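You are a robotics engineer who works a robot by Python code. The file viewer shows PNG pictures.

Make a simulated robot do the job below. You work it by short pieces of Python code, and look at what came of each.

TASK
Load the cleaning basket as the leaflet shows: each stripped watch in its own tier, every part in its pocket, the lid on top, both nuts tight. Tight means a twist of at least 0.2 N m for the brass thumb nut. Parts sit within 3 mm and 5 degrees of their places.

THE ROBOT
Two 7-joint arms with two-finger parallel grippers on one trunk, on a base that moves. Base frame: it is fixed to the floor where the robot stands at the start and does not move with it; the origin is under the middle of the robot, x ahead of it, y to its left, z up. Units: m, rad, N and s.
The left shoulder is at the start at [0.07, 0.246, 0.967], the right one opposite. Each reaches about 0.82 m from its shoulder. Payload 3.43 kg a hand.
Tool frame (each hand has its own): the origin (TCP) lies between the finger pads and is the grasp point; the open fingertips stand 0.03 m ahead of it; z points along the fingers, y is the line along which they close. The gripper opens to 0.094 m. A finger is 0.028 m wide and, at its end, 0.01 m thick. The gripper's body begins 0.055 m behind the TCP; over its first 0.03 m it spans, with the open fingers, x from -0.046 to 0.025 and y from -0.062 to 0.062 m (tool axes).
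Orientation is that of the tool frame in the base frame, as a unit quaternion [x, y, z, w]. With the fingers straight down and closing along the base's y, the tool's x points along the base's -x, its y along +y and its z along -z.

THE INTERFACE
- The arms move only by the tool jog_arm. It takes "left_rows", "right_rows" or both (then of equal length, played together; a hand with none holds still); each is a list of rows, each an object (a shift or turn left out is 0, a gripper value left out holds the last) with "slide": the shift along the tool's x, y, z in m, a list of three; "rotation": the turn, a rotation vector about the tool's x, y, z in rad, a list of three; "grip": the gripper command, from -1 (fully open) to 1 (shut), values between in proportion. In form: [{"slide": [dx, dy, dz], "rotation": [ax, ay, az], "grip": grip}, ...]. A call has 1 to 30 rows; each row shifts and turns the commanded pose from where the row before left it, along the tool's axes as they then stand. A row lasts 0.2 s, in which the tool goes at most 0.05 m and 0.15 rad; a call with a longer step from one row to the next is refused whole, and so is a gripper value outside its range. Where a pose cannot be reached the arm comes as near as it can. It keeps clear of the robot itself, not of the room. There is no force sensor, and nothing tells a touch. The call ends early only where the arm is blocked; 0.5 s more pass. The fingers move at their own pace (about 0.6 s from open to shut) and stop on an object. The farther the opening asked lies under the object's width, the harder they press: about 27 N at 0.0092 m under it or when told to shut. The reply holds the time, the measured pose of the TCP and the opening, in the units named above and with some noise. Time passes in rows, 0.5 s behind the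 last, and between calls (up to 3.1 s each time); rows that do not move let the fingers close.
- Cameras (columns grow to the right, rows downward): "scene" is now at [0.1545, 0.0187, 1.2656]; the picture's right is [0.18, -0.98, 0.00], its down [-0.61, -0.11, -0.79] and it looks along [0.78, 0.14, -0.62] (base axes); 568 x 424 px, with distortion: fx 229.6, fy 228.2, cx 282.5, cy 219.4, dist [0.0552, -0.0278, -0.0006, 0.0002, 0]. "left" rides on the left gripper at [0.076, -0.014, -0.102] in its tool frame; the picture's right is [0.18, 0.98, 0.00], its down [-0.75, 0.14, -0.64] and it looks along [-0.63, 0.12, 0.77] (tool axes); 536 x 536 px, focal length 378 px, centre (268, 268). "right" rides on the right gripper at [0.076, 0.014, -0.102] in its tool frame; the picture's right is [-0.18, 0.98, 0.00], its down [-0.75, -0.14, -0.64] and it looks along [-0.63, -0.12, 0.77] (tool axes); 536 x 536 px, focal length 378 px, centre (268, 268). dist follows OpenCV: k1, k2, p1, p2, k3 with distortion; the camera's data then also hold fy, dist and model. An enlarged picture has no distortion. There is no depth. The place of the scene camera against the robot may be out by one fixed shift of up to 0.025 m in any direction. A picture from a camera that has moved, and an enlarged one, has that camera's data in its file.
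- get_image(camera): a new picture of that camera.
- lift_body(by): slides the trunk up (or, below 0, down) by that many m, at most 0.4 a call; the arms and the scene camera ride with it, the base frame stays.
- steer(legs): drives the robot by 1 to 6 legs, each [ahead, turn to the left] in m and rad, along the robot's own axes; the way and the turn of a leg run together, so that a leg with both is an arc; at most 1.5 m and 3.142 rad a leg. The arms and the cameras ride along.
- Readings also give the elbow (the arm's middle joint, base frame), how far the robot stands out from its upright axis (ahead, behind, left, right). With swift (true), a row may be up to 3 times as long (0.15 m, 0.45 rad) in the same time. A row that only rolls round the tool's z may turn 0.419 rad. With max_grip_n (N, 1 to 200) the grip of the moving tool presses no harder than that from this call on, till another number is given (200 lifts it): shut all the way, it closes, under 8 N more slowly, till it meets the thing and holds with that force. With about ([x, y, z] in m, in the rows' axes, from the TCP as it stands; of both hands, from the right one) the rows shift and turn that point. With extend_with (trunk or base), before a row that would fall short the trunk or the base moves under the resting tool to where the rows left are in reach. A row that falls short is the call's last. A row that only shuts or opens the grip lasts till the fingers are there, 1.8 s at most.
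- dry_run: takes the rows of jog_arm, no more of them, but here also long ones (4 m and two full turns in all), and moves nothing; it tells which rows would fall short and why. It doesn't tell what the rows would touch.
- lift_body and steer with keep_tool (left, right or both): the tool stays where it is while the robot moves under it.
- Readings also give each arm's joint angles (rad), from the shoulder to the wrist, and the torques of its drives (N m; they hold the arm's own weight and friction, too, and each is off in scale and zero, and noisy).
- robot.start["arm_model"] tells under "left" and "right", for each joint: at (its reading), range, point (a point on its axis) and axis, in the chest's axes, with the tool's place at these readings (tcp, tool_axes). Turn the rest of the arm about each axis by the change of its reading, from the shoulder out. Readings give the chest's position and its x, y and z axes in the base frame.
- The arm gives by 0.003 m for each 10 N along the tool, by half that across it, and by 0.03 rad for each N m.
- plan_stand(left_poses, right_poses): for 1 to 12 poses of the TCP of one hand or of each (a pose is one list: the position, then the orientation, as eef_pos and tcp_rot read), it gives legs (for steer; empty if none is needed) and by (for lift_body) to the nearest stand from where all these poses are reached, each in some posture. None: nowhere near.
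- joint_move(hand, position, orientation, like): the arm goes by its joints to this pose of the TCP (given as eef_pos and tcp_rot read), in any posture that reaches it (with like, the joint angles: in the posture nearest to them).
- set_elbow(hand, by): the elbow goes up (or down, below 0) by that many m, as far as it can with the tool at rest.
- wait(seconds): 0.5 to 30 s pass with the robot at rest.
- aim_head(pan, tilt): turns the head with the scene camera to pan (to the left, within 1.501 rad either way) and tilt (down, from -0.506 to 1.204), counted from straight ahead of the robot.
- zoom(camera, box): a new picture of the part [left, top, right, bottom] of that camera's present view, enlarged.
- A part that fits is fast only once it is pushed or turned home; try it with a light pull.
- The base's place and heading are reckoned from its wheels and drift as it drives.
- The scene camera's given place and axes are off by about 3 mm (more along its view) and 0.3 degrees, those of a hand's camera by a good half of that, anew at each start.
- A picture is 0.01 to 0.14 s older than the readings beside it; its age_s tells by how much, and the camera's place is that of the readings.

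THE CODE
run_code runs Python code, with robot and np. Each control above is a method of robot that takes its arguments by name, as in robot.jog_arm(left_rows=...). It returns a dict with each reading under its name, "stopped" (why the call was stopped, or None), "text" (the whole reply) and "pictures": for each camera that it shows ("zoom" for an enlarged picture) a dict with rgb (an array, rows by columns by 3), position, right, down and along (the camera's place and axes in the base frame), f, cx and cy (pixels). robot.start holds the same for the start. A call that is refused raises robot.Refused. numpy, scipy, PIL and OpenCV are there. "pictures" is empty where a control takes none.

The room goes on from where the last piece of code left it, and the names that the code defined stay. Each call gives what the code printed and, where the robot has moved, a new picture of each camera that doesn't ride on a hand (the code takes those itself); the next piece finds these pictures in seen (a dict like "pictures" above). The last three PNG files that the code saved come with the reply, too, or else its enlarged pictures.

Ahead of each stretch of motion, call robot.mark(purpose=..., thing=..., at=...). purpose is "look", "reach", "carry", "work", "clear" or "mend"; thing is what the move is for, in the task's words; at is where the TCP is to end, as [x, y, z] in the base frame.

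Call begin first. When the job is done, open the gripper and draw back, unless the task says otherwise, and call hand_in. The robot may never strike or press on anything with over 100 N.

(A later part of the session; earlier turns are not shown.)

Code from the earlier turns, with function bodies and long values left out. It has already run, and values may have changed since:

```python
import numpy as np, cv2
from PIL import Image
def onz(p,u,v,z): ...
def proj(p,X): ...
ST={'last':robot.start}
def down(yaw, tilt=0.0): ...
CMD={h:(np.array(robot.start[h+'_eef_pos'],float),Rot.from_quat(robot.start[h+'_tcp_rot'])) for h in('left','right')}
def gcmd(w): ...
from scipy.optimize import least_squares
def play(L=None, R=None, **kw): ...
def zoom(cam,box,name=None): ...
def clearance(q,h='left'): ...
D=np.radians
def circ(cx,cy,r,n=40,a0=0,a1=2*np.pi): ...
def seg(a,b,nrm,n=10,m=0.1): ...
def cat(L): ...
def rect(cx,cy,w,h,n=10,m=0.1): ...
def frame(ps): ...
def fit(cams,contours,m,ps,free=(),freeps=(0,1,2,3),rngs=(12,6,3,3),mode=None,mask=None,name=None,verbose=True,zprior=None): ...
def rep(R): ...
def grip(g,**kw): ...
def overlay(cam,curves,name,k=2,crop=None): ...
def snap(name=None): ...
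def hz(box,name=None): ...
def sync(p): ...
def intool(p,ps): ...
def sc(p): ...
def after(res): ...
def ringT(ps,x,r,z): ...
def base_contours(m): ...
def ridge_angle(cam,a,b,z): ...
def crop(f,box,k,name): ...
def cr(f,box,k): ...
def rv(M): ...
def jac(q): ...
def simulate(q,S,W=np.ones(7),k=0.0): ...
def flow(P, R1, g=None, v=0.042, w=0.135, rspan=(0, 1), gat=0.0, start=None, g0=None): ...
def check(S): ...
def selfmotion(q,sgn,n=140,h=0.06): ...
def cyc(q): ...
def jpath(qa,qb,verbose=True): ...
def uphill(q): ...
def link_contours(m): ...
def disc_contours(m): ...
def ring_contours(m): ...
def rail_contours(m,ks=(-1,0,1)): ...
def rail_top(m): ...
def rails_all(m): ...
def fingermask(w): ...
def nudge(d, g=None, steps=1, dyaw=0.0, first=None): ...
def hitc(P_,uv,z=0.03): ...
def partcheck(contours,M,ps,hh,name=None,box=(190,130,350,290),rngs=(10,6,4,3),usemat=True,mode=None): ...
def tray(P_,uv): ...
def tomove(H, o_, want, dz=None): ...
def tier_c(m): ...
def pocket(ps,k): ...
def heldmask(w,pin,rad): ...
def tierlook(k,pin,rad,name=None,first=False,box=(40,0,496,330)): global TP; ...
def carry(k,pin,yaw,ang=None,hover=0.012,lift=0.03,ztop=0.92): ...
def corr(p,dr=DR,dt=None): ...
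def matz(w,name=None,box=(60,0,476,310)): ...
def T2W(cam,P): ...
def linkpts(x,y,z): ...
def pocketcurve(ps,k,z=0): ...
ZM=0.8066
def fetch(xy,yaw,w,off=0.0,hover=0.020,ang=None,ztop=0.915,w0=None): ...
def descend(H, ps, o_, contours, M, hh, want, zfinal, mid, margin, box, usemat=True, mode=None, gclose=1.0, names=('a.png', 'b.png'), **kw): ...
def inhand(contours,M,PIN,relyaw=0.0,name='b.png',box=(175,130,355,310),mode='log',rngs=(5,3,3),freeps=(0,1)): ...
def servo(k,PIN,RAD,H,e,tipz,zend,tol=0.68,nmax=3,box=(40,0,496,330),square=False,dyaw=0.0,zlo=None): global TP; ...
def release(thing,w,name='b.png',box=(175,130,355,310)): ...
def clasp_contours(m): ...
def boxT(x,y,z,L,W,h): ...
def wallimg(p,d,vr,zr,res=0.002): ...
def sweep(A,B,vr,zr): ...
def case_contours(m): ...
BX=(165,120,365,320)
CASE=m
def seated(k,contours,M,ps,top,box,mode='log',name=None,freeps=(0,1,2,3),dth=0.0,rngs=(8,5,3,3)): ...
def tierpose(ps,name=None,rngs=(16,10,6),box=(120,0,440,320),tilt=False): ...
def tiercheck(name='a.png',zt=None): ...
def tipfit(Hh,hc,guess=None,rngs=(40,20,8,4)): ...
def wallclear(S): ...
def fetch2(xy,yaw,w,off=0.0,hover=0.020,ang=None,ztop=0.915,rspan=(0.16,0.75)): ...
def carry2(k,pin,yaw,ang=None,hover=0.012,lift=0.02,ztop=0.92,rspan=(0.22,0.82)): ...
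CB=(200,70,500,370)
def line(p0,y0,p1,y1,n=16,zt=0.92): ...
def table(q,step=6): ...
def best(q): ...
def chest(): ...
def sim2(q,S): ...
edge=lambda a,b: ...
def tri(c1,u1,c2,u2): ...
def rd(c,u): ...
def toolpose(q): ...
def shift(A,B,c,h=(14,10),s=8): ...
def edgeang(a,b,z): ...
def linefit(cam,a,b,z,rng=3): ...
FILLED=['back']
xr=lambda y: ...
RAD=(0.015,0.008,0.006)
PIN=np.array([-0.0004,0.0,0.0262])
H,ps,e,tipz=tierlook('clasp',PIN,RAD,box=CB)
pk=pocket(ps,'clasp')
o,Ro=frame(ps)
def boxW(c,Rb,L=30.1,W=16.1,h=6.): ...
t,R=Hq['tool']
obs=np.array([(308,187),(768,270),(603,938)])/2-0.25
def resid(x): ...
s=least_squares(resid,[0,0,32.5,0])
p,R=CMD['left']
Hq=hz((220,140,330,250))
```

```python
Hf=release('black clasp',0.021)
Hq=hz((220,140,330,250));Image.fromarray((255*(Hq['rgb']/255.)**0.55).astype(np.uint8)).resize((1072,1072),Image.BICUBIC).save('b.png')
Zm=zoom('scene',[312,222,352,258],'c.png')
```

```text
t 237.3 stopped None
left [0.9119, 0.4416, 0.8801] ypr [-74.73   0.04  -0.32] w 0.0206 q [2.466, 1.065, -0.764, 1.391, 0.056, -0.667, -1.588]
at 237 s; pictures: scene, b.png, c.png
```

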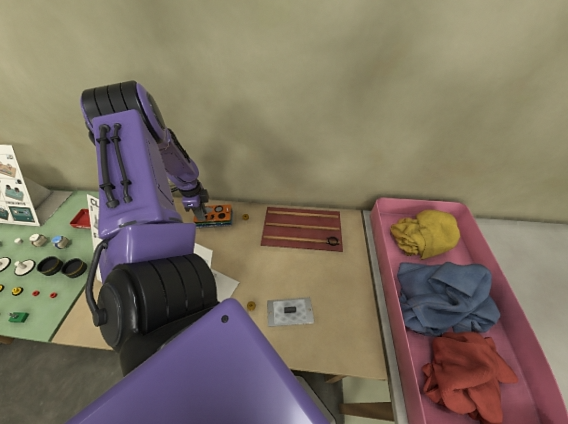

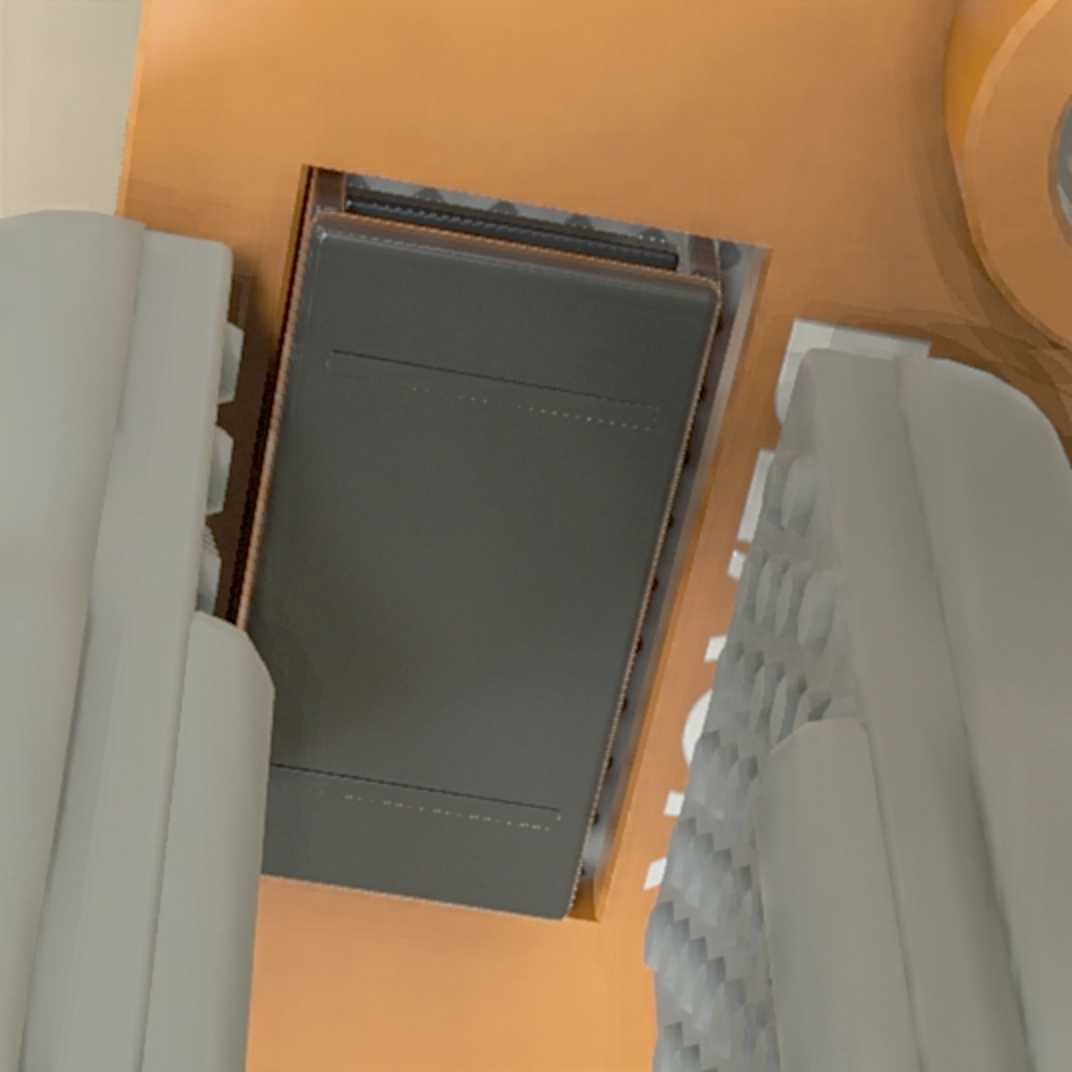

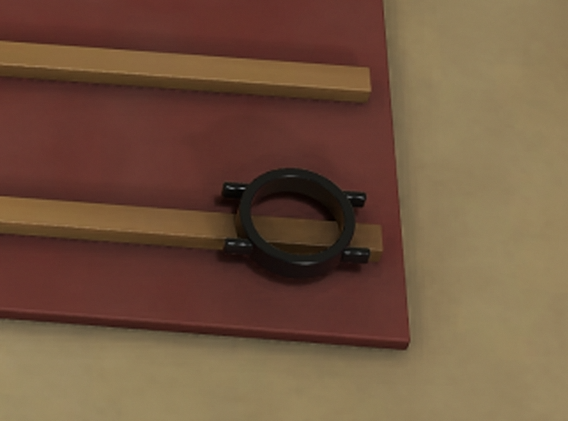

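```python
FILLED.append('clasp');TP=np.array([0.9397,0.4146,0.8465,D(15.45)])
Sm=sc(Zm);c=onz(Sm,296,215,ZM+0.015)
pk_,m=fit([Sm],case_contours,CASE,np.r_[c,D(4)],freeps=(0,1,3),rngs=(8,5,3),mode='log')
xy=pk_[:2];yw=np.degrees(pk_[3])-90
sync(Hf);S,tg=fetch(xy,yw,0.046,hover=0.027);print(tg,yw,wallclear(S))
if check(S) and wallclear(S)>0.01:
    robot.mark(purpose='reach',thing='black case',at=[float(tg[0]),float(tg[1]),0.8465])
    after(play(S))
    H,ps,o_=partcheck(case_contours,CASE,np.r_[xy,ZM+0.015,pk_[3]],0.015,'a.png',box=(185,95,385,295),rngs=(16,10,6,3),mode='log')
    Hw=snap('b.png')
```

```text
fit pos [ 0.9136 -0.053   0.8216] ang [6.72] n 132 med 0.44 inl 0.77 {}
[ 0.9136 -0.053   0.8636] -83.28432588942015 0.0635
sim q [ 1.905  0.061 -0.102  1.344  0.311 -0.656 -0.837] min clear 0.173 elbow [0.732 0.039 1.32 ] rows 15
every row is in reach
t 240.8 stopped None
left [0.916, -0.0533, 0.8614] ypr [-83.19  -0.01   0.16] w 0.0455 q [1.892, 0.052, -0.112, 1.326, 0.333, -0.663, -0.845]
 torq [14.93, -0.12, -0.64, -7.3, -0.04, 0.01, -0.07] elbow [0.7282, 0.0366, 1.3167] leaflet clear [0.24 0.25 0.33 0.33 0.4  0.35]
fit pos [0.9644 0.069  0.8128] ang [5.73] n 157 med 0.25 inl 0.94 {}
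fit pos [ 0.9142 -0.0522  0.8218] ang [5.57] n 119 med 1.36 inl 0.41 {}
in tool mm [ 2.   -0.89 40.09] rel yaw 88.76 tool [ 0.9152 -0.0541  0.8619] [-83.19   0.03   0.19]
at 241 s; pictures: scene, a.png, b.png
```

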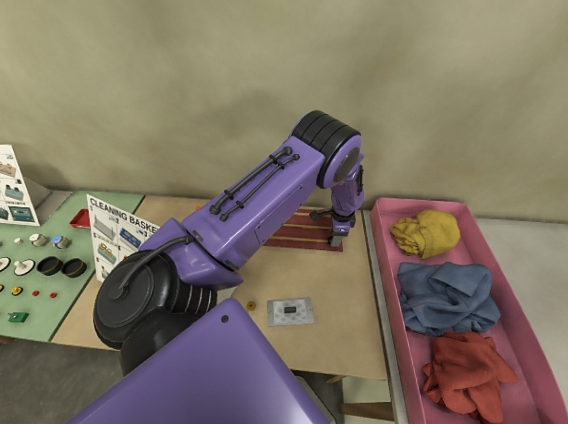

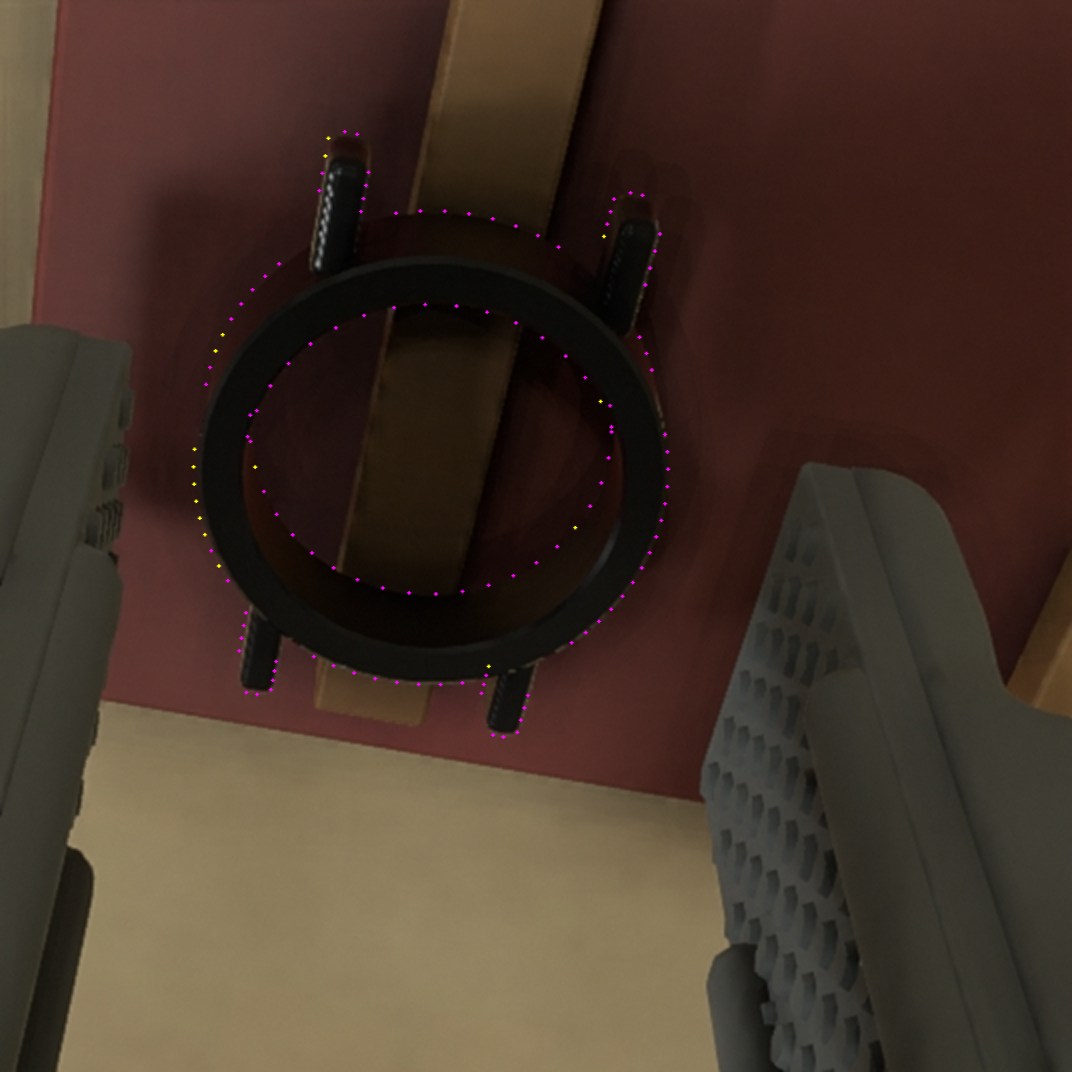

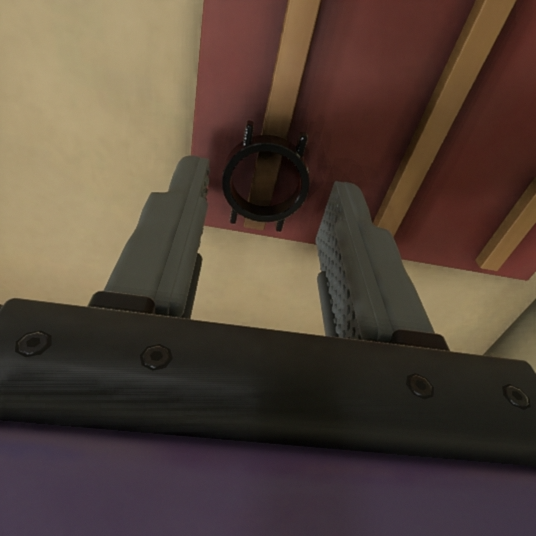

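```python
sync(H);d=tomove(H,o_+[0,0.0002,0],[0,0,0.0253]);nudge(d,first=0.25,steps=2,dyaw=D(-1.2))
H,ps,o_=partcheck(case_contours,CASE,ps,0.015,'a.png',box=BX,mode='log',rngs=(12,6,4,3))
if abs(o_[1])<0.003 and o_[2]<0.0268:
    grip(1.0);print(ST['last']['left_width'])
    t,R=H['tool'];H,ps,o_=partcheck(case_contours,CASE,np.r_[ps[:3]+R.apply([0,-o_[1],0]),ps[3]],0.015,'b.png',box=BX,mode='log',rngs=(5,4,3))
```

```text
t 241.9 stopped None
left [0.9141, -0.0507, 0.8475] ypr [-84.09  -0.01   0.16] w 0.0455 q [1.857, 0.063, -0.105, 1.309, 0.321, -0.641, -0.869]
 torq [15.11, 0.11, -0.77, -7.14, 0.01, 0.06, -0.03]
fit pos [0.9637 0.069  0.8129] ang [5.74] n 142 med 0.21 inl 0.89 {}
fit pos [ 0.9137 -0.0519  0.8219] ang [4.78] n 120 med 0.81 inl 0.53 {}
in tool mm [-1.15  0.43 25.97] rel yaw 88.97 tool [ 0.9131 -0.0508  0.8479] [-84.19   0.01   0.26]
t 242.5 stopped None
left [0.9142, -0.0508, 0.8471] ypr [-84.09  -0.01   0.16] w 0.0347 q [1.855, 0.063, -0.105, 1.307, 0.321, -0.641, -0.869]
0.0347
fit pos [0.9637 0.069  0.813 ] ang [5.76] n 150 med 0.26 inl 0.89 {}
fit pos [ 0.9133 -0.0522  0.822 ] ang [5.66] n 106 med 0.79 inl 0.57 {}
in tool mm [-1.23 -0.18 25.59] rel yaw 89.84 tool [ 0.9132 -0.0509  0.8476] [-84.18  -0.     0.27]
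at 243 s; pictures: scene, a.png, b.png
```

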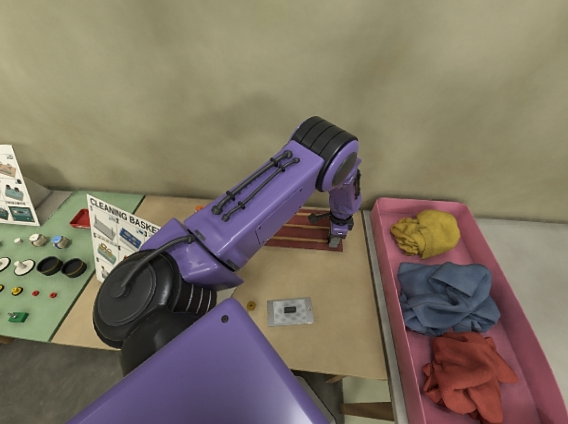

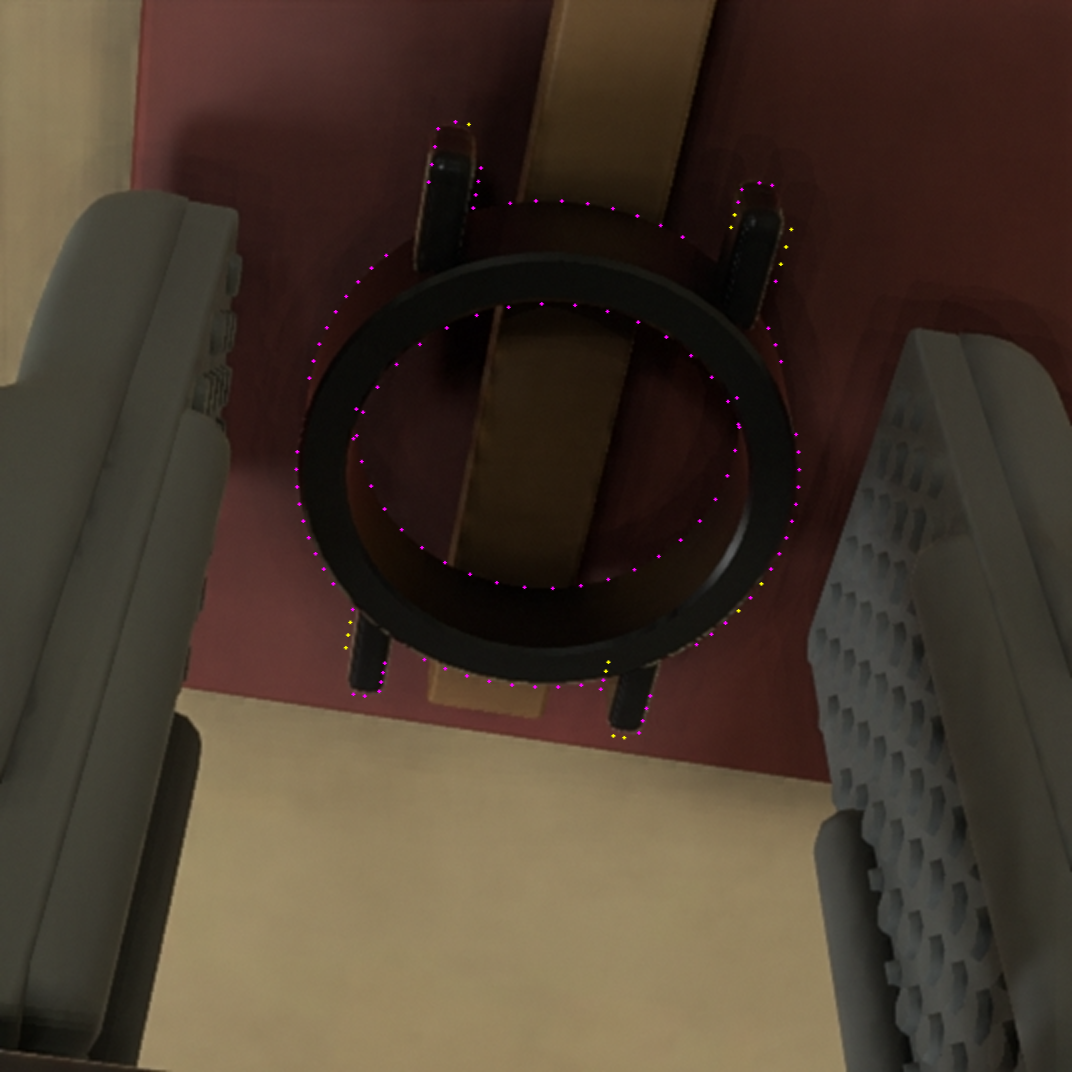

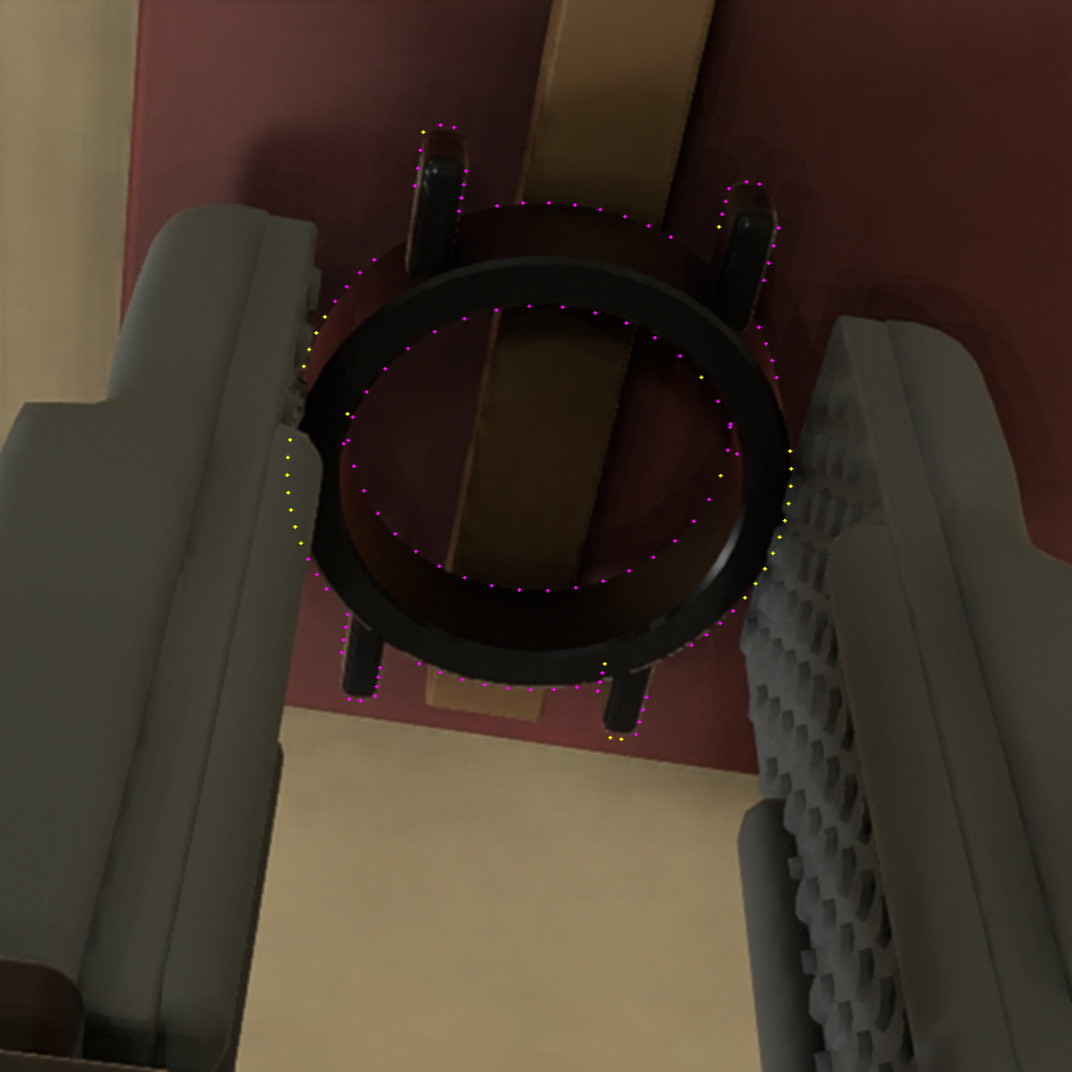

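```python
PIN=np.array([-0.0011,0.0,0.0257]);RAD=(0.023,0.018,0.008);rel=89.9
sync(H);S,tg=carry('case',PIN,15.45-rel,hover=0.017,ztop=0.925);print(tg,wallclear(S))
if check(S) and wallclear(S)>0.006:
    robot.mark(purpose='carry',thing='black case',at=[float(tg[0]),float(tg[1]),0.881])
    after(play(S))
    PIN2,rel=inhand(case_contours,CASE,PIN,rel,box=BX,freeps=(0,1,3))
    H,ps,e,tipz=tierlook('case',PIN,RAD,'a.png');TP=ps
```

```text
[0.9472 0.4438 0.8935] 0.0265
sim q [ 2.366  1.066 -0.667  1.249  0.112 -0.787 -1.542] min clear 0.202 elbow [0.739 0.341 1.326] rows 16
every row is in reach
t 246.3 stopped None
left [0.9501, 0.4447, 0.8945] ypr [-74.79   0.18  -0.14] w 0.0347 q [2.349, 1.082, -0.639, 1.215, 0.096, -0.813, -1.527]
 torq [5.98, -13.01, 0.82, -7.71, 0.02, 0.05, -0.02] elbow [0.7373, 0.3415, 1.3248] leaflet clear [0.23 0.23 0.22 0.2  0.23 0.21]
fit pos [0.9496 0.4452 0.8676] ang [15.61] n 98 med 0.77 inl 0.55 {}
in hand [-1.02 -0.02 25.7 ] rel yaw 90.35
fit pos [0.9407 0.4163 0.8452] ang [15.4] n 63 med 0.21 inl 0.86 {}
pocket-part xy mm [-1.12 -0.7 ] tips over tier 18.04 tier-tool yaw 90.14 tilt [-0.01 -0.21]
at 246 s; pictures: scene, b.png, a.png
```

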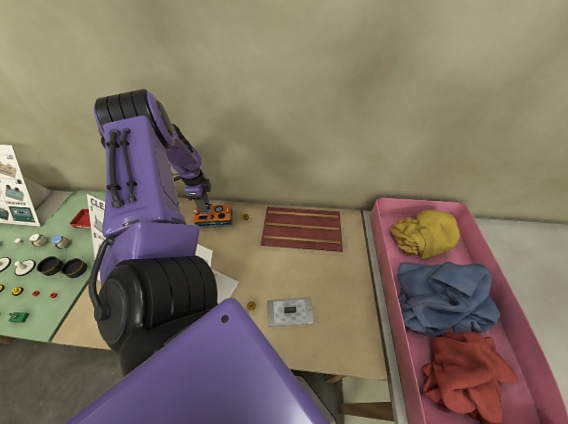

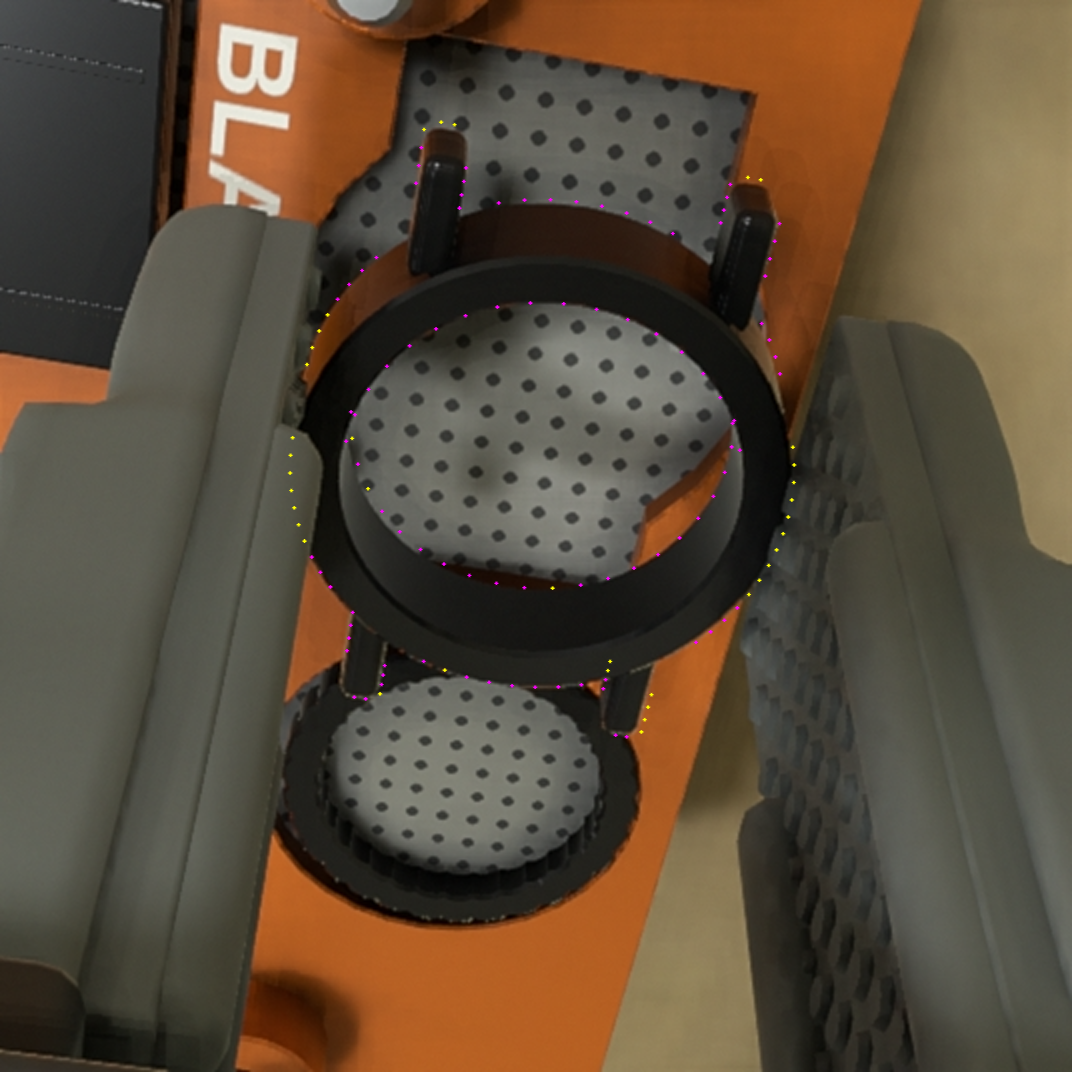

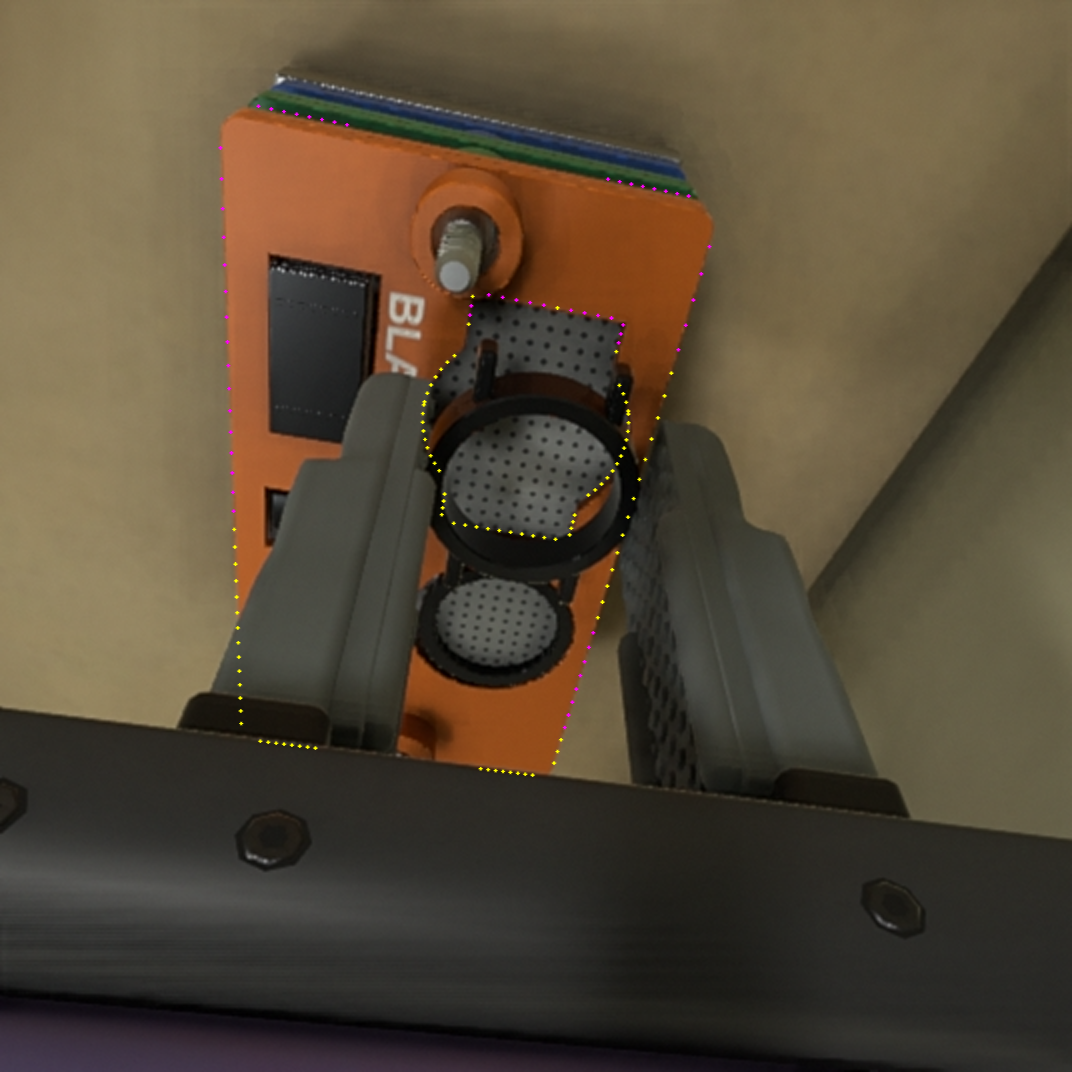

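```python
PIN=np.array([-0.0010,0.0,0.0258])
H,ps,e,tipz=tierlook('case',PIN,RAD)
H,ps,e,tipz,ok=servo('case',PIN,RAD,H,e,tipz,0.0052,tol=0.6);print(ok)
Hf=hz(BX);overlay(Hf,[pocketcurve(ps,'case')],'a.png')
```

```text
fit pos [0.9407 0.4163 0.8452] ang [15.4] n 64 med 0.23 inl 0.86 {}
pocket-part xy mm [-1.09 -0.81] tips over tier 18.08 tier-tool yaw 90.14 tilt [-0.01 -0.21]
t 247.2 stopped None
left [0.949, 0.4446, 0.881] ypr [-74.79   0.11  -0.23] w 0.0347 q [2.295, 1.105, -0.588, 1.196, 0.08, -0.798, -1.525]
 torq [5.61, -12.15, 0.87, -8.25, -0.06, 0.02, -0.04]
fit pos [0.9399 0.4146 0.8466] ang [15.48] n 56 med 0.18 inl 0.84 {}
pocket-part xy mm [-0.24  0.32] tips over tier 4.90 tier-tool yaw 90.14 tilt [ 0.01 -0.22]
in tool [ 0.37 -0.11  9.1 ]
True
at 247 s; pictures: scene, a.png
```

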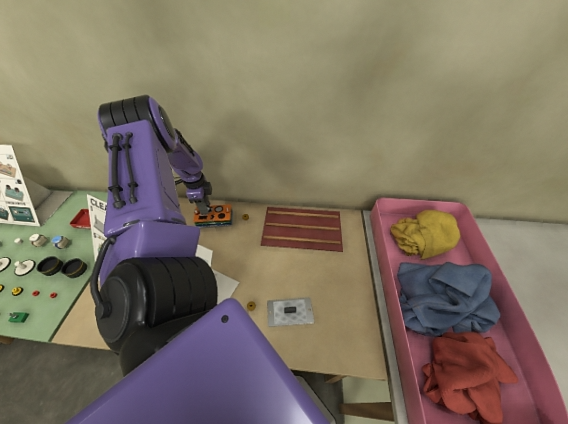

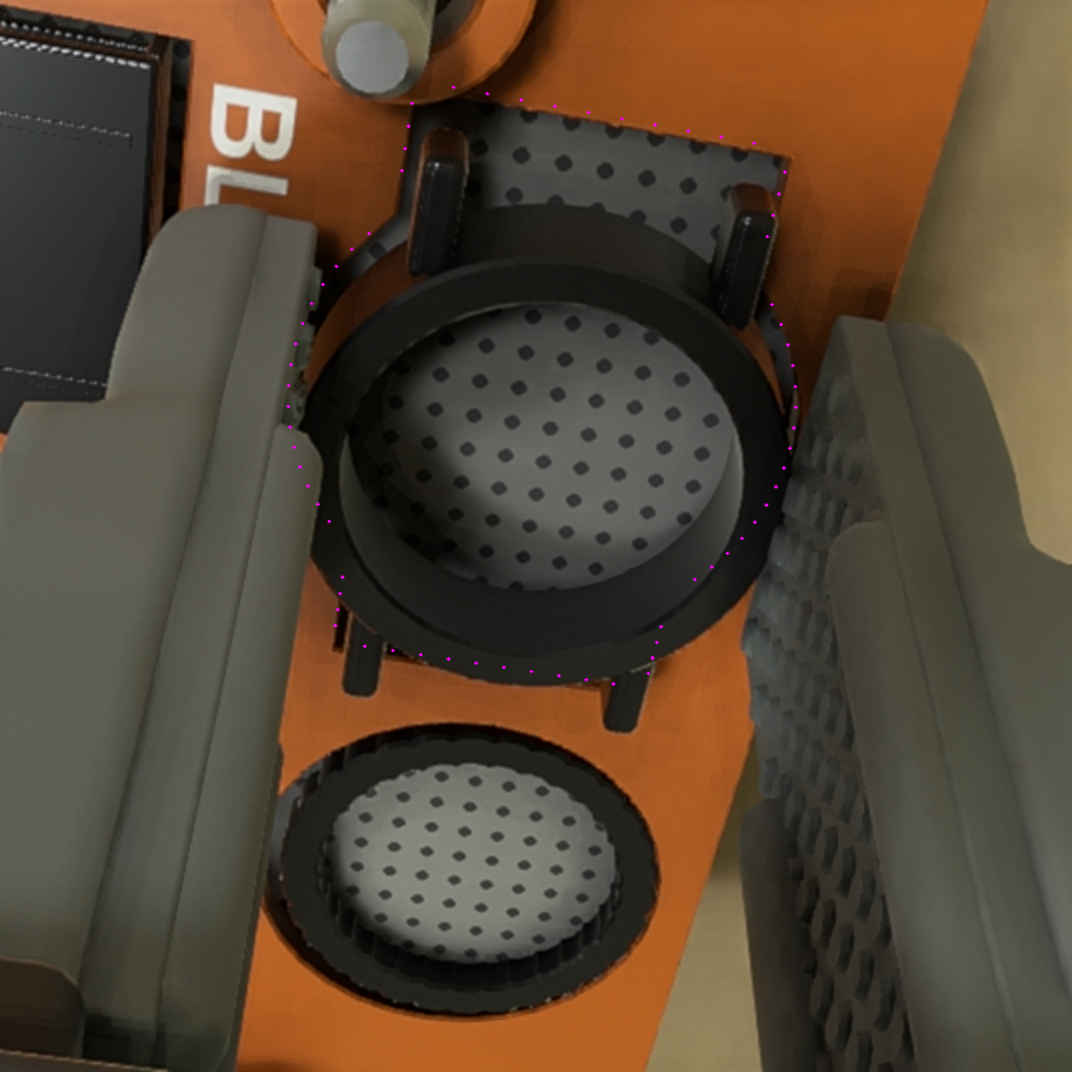

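```python
Hf=release('black case',0.040,box=BX)
H,ps,e,tipz=tierlook('case',PIN,RAD)
seated('case',case_contours,CASE,ps,0.0055,BX,name='a.png',freeps=range(6))
Hq=hz((205,120,345,260));Image.fromarray((255*(Hq['rgb']/255.)**0.6).astype(np.uint8)).resize((1072,1072),Image.BICUBIC).save('b.png')
Zlid=zoom('scene',[236,280,326,347],'c.png')
```

```text
t 247.8 stopped None
left [0.949, 0.4445, 0.8808] ypr [-74.79   0.11  -0.23] w 0.0396 q [2.293, 1.107, -0.585, 1.196, 0.08, -0.798, -1.525]
fit pos [0.9399 0.4147 0.8466] ang [15.5] n 54 med 0.17 inl 0.85 {}
pocket-part xy mm [-0.26  0.37] tips over tier 4.71 tier-tool yaw 90.17 tilt [ 0.02 -0.2 ]
fit pos [0.9478 0.4415 0.8514] ang [14.87  0.55 -0.91] n 132 med 0.60 inl 0.66 {}
case offset in tier mm [ 1.3  -0.28  4.78] turn -0.6 tilt [ 0.5 -0.9]
at 248 s; pictures: scene, a.png, b.png, c.png
```

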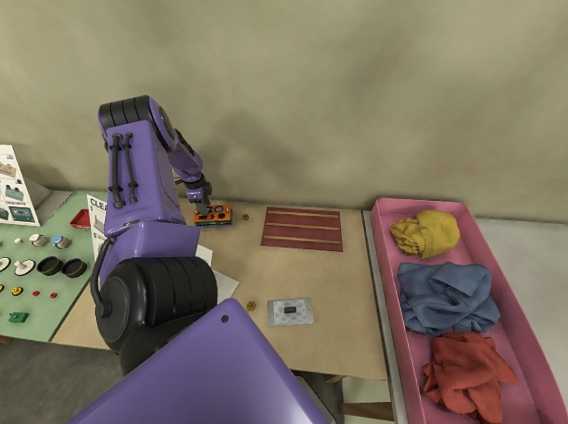

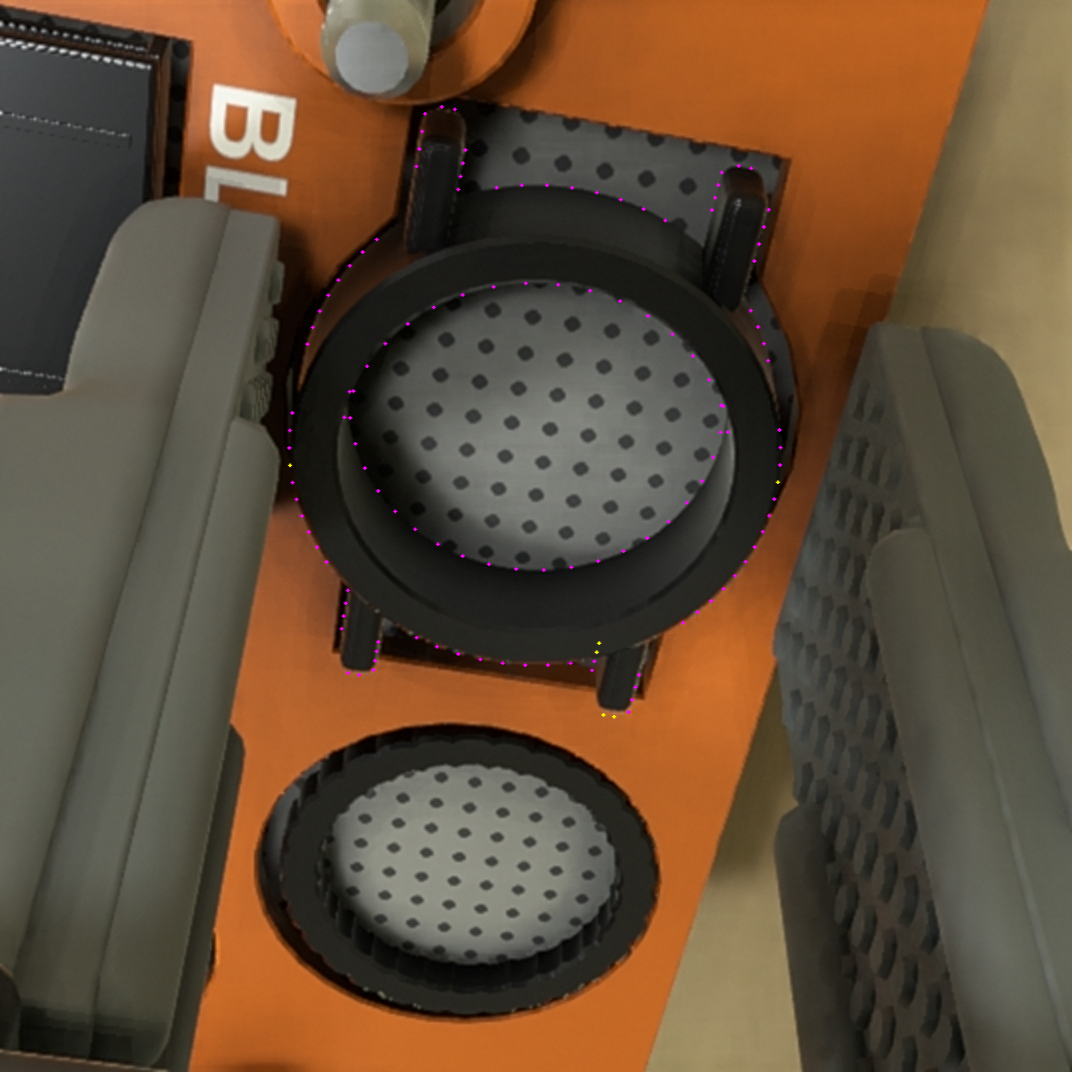

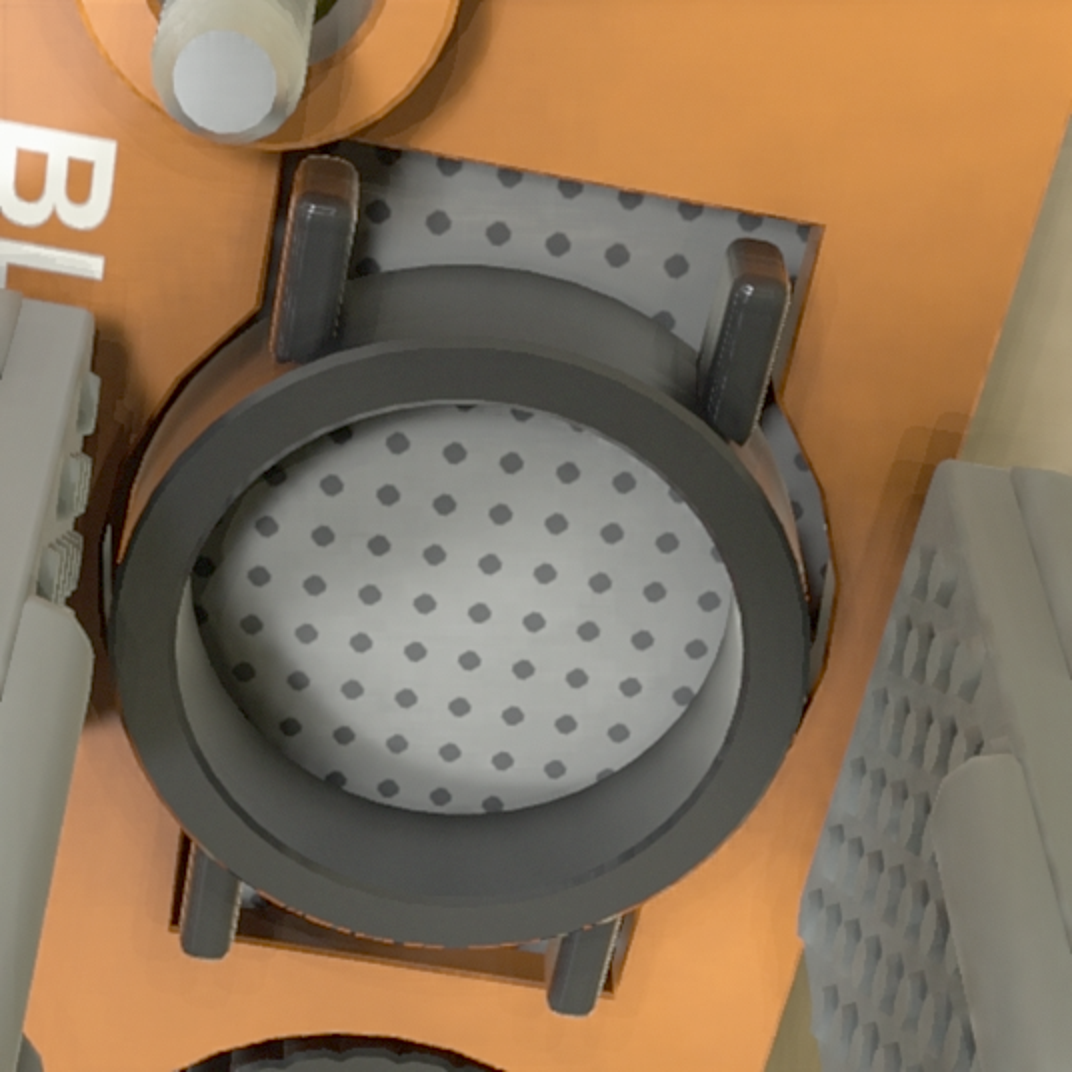

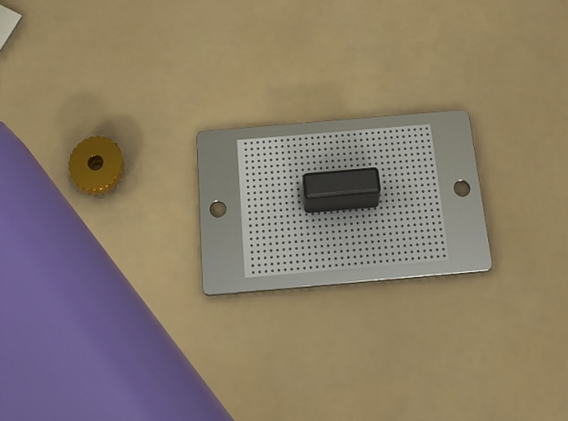

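```python
FILLED.append('case');TPO=ps.copy()
Sl=sc(Zlid)
h1,h2=onz(Sl,218,209,0.8035),onz(Sl,461,188,0.8035);dv=h2-h1;print(h1,h2,np.linalg.norm(dv),np.degrees(np.arctan2(dv[1],dv[0]))+90)
LIDM=dict(L=136.,W=76.,th=2.5,hx=59.,hr=3.5)
def lid_contours(m):
    L,W=m['L']/2,m['W']/2
    out=cat([seg((-L,-W),(L,-W),(0,-1),30,.05),seg((-L,W),(L,W),(0,1),30,.05),seg((L,-W),(L,W),(1,0),18,.08),seg((-L,-W),(-L,W),(-1,0),18,.08)])
    return [out+(0,-m['th'],1),circ(-m['hx'],0,m['hr'],16)+(0,0,0),circ(m['hx'],0,m['hr'],16)+(0,0,0)]
LPs=np.r_[(h1+h2)/2,np.arctan2(dv[1],dv[0])+np.pi/2]
LPs,m=fit([Sl],lid_contours,LIDM,LPs,freeps=(0,1,3),free=['L','W','hx'],rngs=(5,3,2),mode='log',name='a.png')
o,Ro=frame(LPs)
for hh in (0.012,0.016,0.02):
    print(hh,[(Ro.T@(onz(Sl,*u,LPs[2]+hh)-o)*1000).round(1)[:2] for u in [(304,174),(378,168),(380,190),(304,197)]])
print('foot',[(Ro.T@(onz(Sl,*u,LPs[2])-o)*1000).round(1)[:2] for u in [(306,213),(378,207)]])
print('nut1',onz(Sl,95,162,0.811),onz(Sl,68,163,0.811),onz(Sl,122,160,0.811))
```

```text
[0.6273 0.1168 0.8035] [0.6589 0.0035 0.8035] 0.1175727649985154 15.587261488835168
fit pos [0.6433 0.0601 0.8035] ang [15.44] n 134 med 0.13 inl 0.89 {'L': np.float64(135.12), 'W': np.float64(74.96), 'hx': np.float64(59.32)}
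0.012 [array([-16.8,   9. ]), array([18.8,  8.9]), array([18.5, -1.4]), array([-17.7,  -1.7])]
0.016 [array([-16.9,   7.7]), array([18.5,  7.7]), array([18.2, -2.5]), array([-17.8,  -2.8])]
0.02 [array([-17.1,   6.5]), array([18.1,  6.4]), array([17.9, -3.7]), array([-18.,  -4.])]
foot [array([-17. ,  -5.6]), array([17.6, -5.6])]
nut1 [0.6355 0.1792 0.811 ] [0.6326 0.1919 0.811 ] [0.6388 0.1667 0.811 ]
at 248 s; pictures: a.png
```

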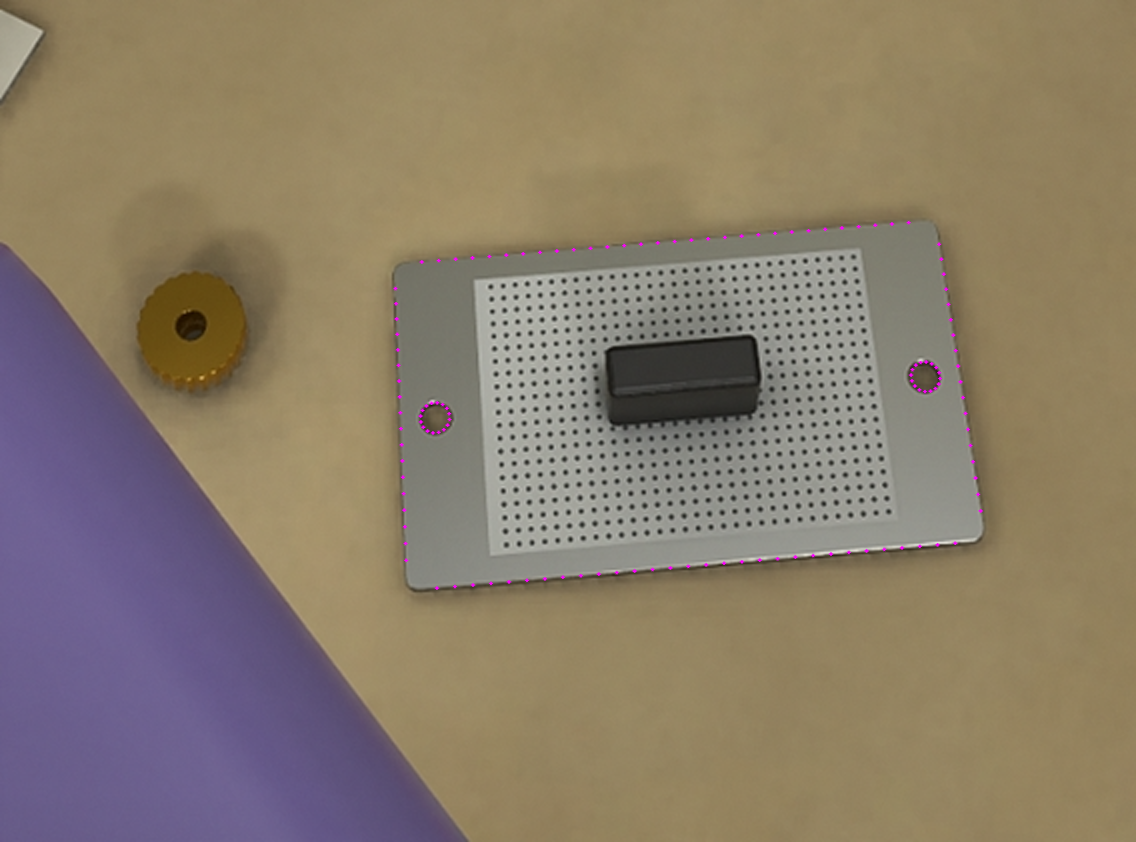

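```python
Hf=snap();sync(Hf);p0,Ra=CMD['left'];R1=down(D(15.44-90));tgL=np.r_[LPs[:2],0.872]
S=flow([p0+[0,0,0.025],np.r_[p0[:2]+[-0.008,-0.025],0.918],[0.86,0.24,0.918],[0.72,0.095,0.90],np.r_[tgL[:2]+[0.012,0.004],0.885],tgL],R1,g=gcmd(0.028),gat=0.15)
def trace(q,S,every=2):
    for i,s in enumerate(S):
        q,mn,el=simulate(q,[s])
        if i%every==0 or i==len(S)-1: print(s[0].round(3),q.round(2),clearance(q)[0].round(3),el)
    return q
q=trace(np.array(ST['last']['left_joint angles']),S);check(S)
q2=trace(q,[(np.r_[tgL[:2],z],R1,None) for z in (0.855,0.84)])
print('head',seen['scene']['position'])
```

```text
[0.948 0.443 0.899] [ 2.38  1.06 -0.67  1.25  0.1  -0.8  -1.53] [0.233 0.23  0.226 0.204 0.232 0.207] [0.737 0.342 1.329]
[0.928 0.387 0.918] [ 2.47  0.89 -0.73  1.51  0.11 -0.67 -1.5 ] [0.244 0.246 0.258 0.217 0.227 0.197] [0.737 0.311 1.373]
[0.899 0.315 0.918] [ 2.46  0.73 -0.67  1.75  0.1  -0.51 -1.43] [0.248 0.254 0.275 0.213 0.216 0.187] [0.738 0.271 1.399]
[0.864 0.246 0.918] [ 2.44  0.57 -0.57  1.95  0.11 -0.36 -1.36] [0.25  0.261 0.285 0.2   0.198 0.17 ] [0.735 0.228 1.417]
[0.819 0.184 0.915] [ 2.4   0.43 -0.45  2.13  0.15 -0.21 -1.29] [0.251 0.267 0.289 0.174 0.171 0.143] [0.729 0.183 1.429]
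[0.765 0.129 0.907] [ 2.36  0.29 -0.29  2.27  0.2  -0.06 -1.22] [0.251 0.271 0.293 0.16  0.158 0.114] [0.72  0.138 1.43 ]
[0.702 0.085 0.897] [ 2.3   0.16 -0.1   2.38  0.27  0.12 -1.15] [0.251 0.273 0.3   0.169 0.168 0.113] [0.709 0.093 1.423]
[0.649 0.062 0.88 ] [ 2.2   0.07  0.06  2.43  0.32  0.29 -1.11] [0.251 0.27  0.298 0.186 0.186 0.13 ] [0.706 0.058 1.4  ]
[0.643 0.06  0.872] [ 2.16  0.07  0.08  2.42  0.31  0.32 -1.11] [0.251 0.268 0.294 0.188 0.188 0.133] [0.709 0.054 1.391]
sim q [ 2.159  0.067  0.08   2.418  0.309  0.319 -1.108] min clear 0.11 elbow [0.709 0.054 1.391] rows 16
every row is in reach
[0.643 0.06  0.855] [ 2.09  0.08  0.08  2.37  0.29  0.35 -1.12] [0.251 0.263 0.284 0.19  0.19  0.136] [0.718 0.051 1.372]
[0.643 0.06  0.84 ] [ 2.03  0.09  0.08  2.33  0.27  0.38 -1.12] [0.25  0.258 0.275 0.191 0.192 0.139] [0.724 0.048 1.356]
head [0.4178 0.0315 1.5294]
at 248 s; pictures: scene
```

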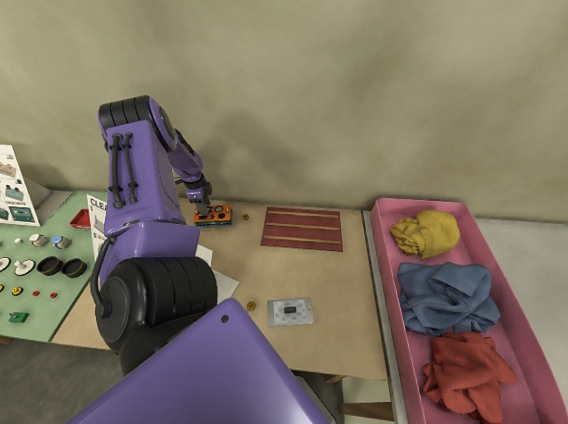

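```python
robot.mark(purpose='reach',thing='lid',at=[float(tgL[0]),float(tgL[1]),0.8395])
after(play(S))
def lidpose(ps,name=None,rngs=(16,10,6),box=(120,0,440,320),tilt=False,free=()):
    global LIDM
    H=snap();Hz=hz(box);fm=fingermask(ST['last']['left_width'])
    ps,_=fit([Hz],lid_contours,LIDM,ps[:4],freeps=(0,1,3),rngs=rngs,mask=fm,verbose=False,mode='log')
    ps,m=fit([Hz],lid_contours,LIDM,np.r_[ps,0,0] if tilt else ps,freeps=range(6 if tilt else 4),free=free,rngs=(4,3,3),mask=fm,name=name,mode='log')
    o_,R_=intool(Hz,ps);print('in tool',(o_*1000).round(2),R_.as_euler('xyz',degrees=True).round(2),'tool',H['tool'][0],rep(H['tool'][1]));return H,ps,o_
H,ps,o_=lidpose(LPs,'a.png',free=['W','hr','th'])
Zt=zoom('scene',[188,198,238,234],'b.png')
```

```text
t 251.6 stopped None
left [0.6456, 0.0581, 0.8694] ypr [-74.73   0.16   0.02] w 0.0278 q [2.157, 0.065, 0.08, 2.407, 0.33, 0.309, -1.124]
 torq [8.88, 0.71, 0.61, 1.29, 0.0, -0.05, -0.02] elbow [0.7062, 0.0497, 1.3896] leaflet clear [0.25 0.27 0.29 0.19 0.19 0.14]
fit pos [0.6431 0.0601 0.8015] ang [15.62] n 74 med 0.12 inl 0.99 {'W': np.float64(75.87), 'hr': np.float64(3.68), 'th': np.float64(2.5)}
in tool [ 2.42  0.28 68.13] [179.93   0.26 179.74] tool [0.6435 0.0574 0.8696] [-74.64   0.26   0.07]
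at 252 s; pictures: scene, a.png, b.png
```

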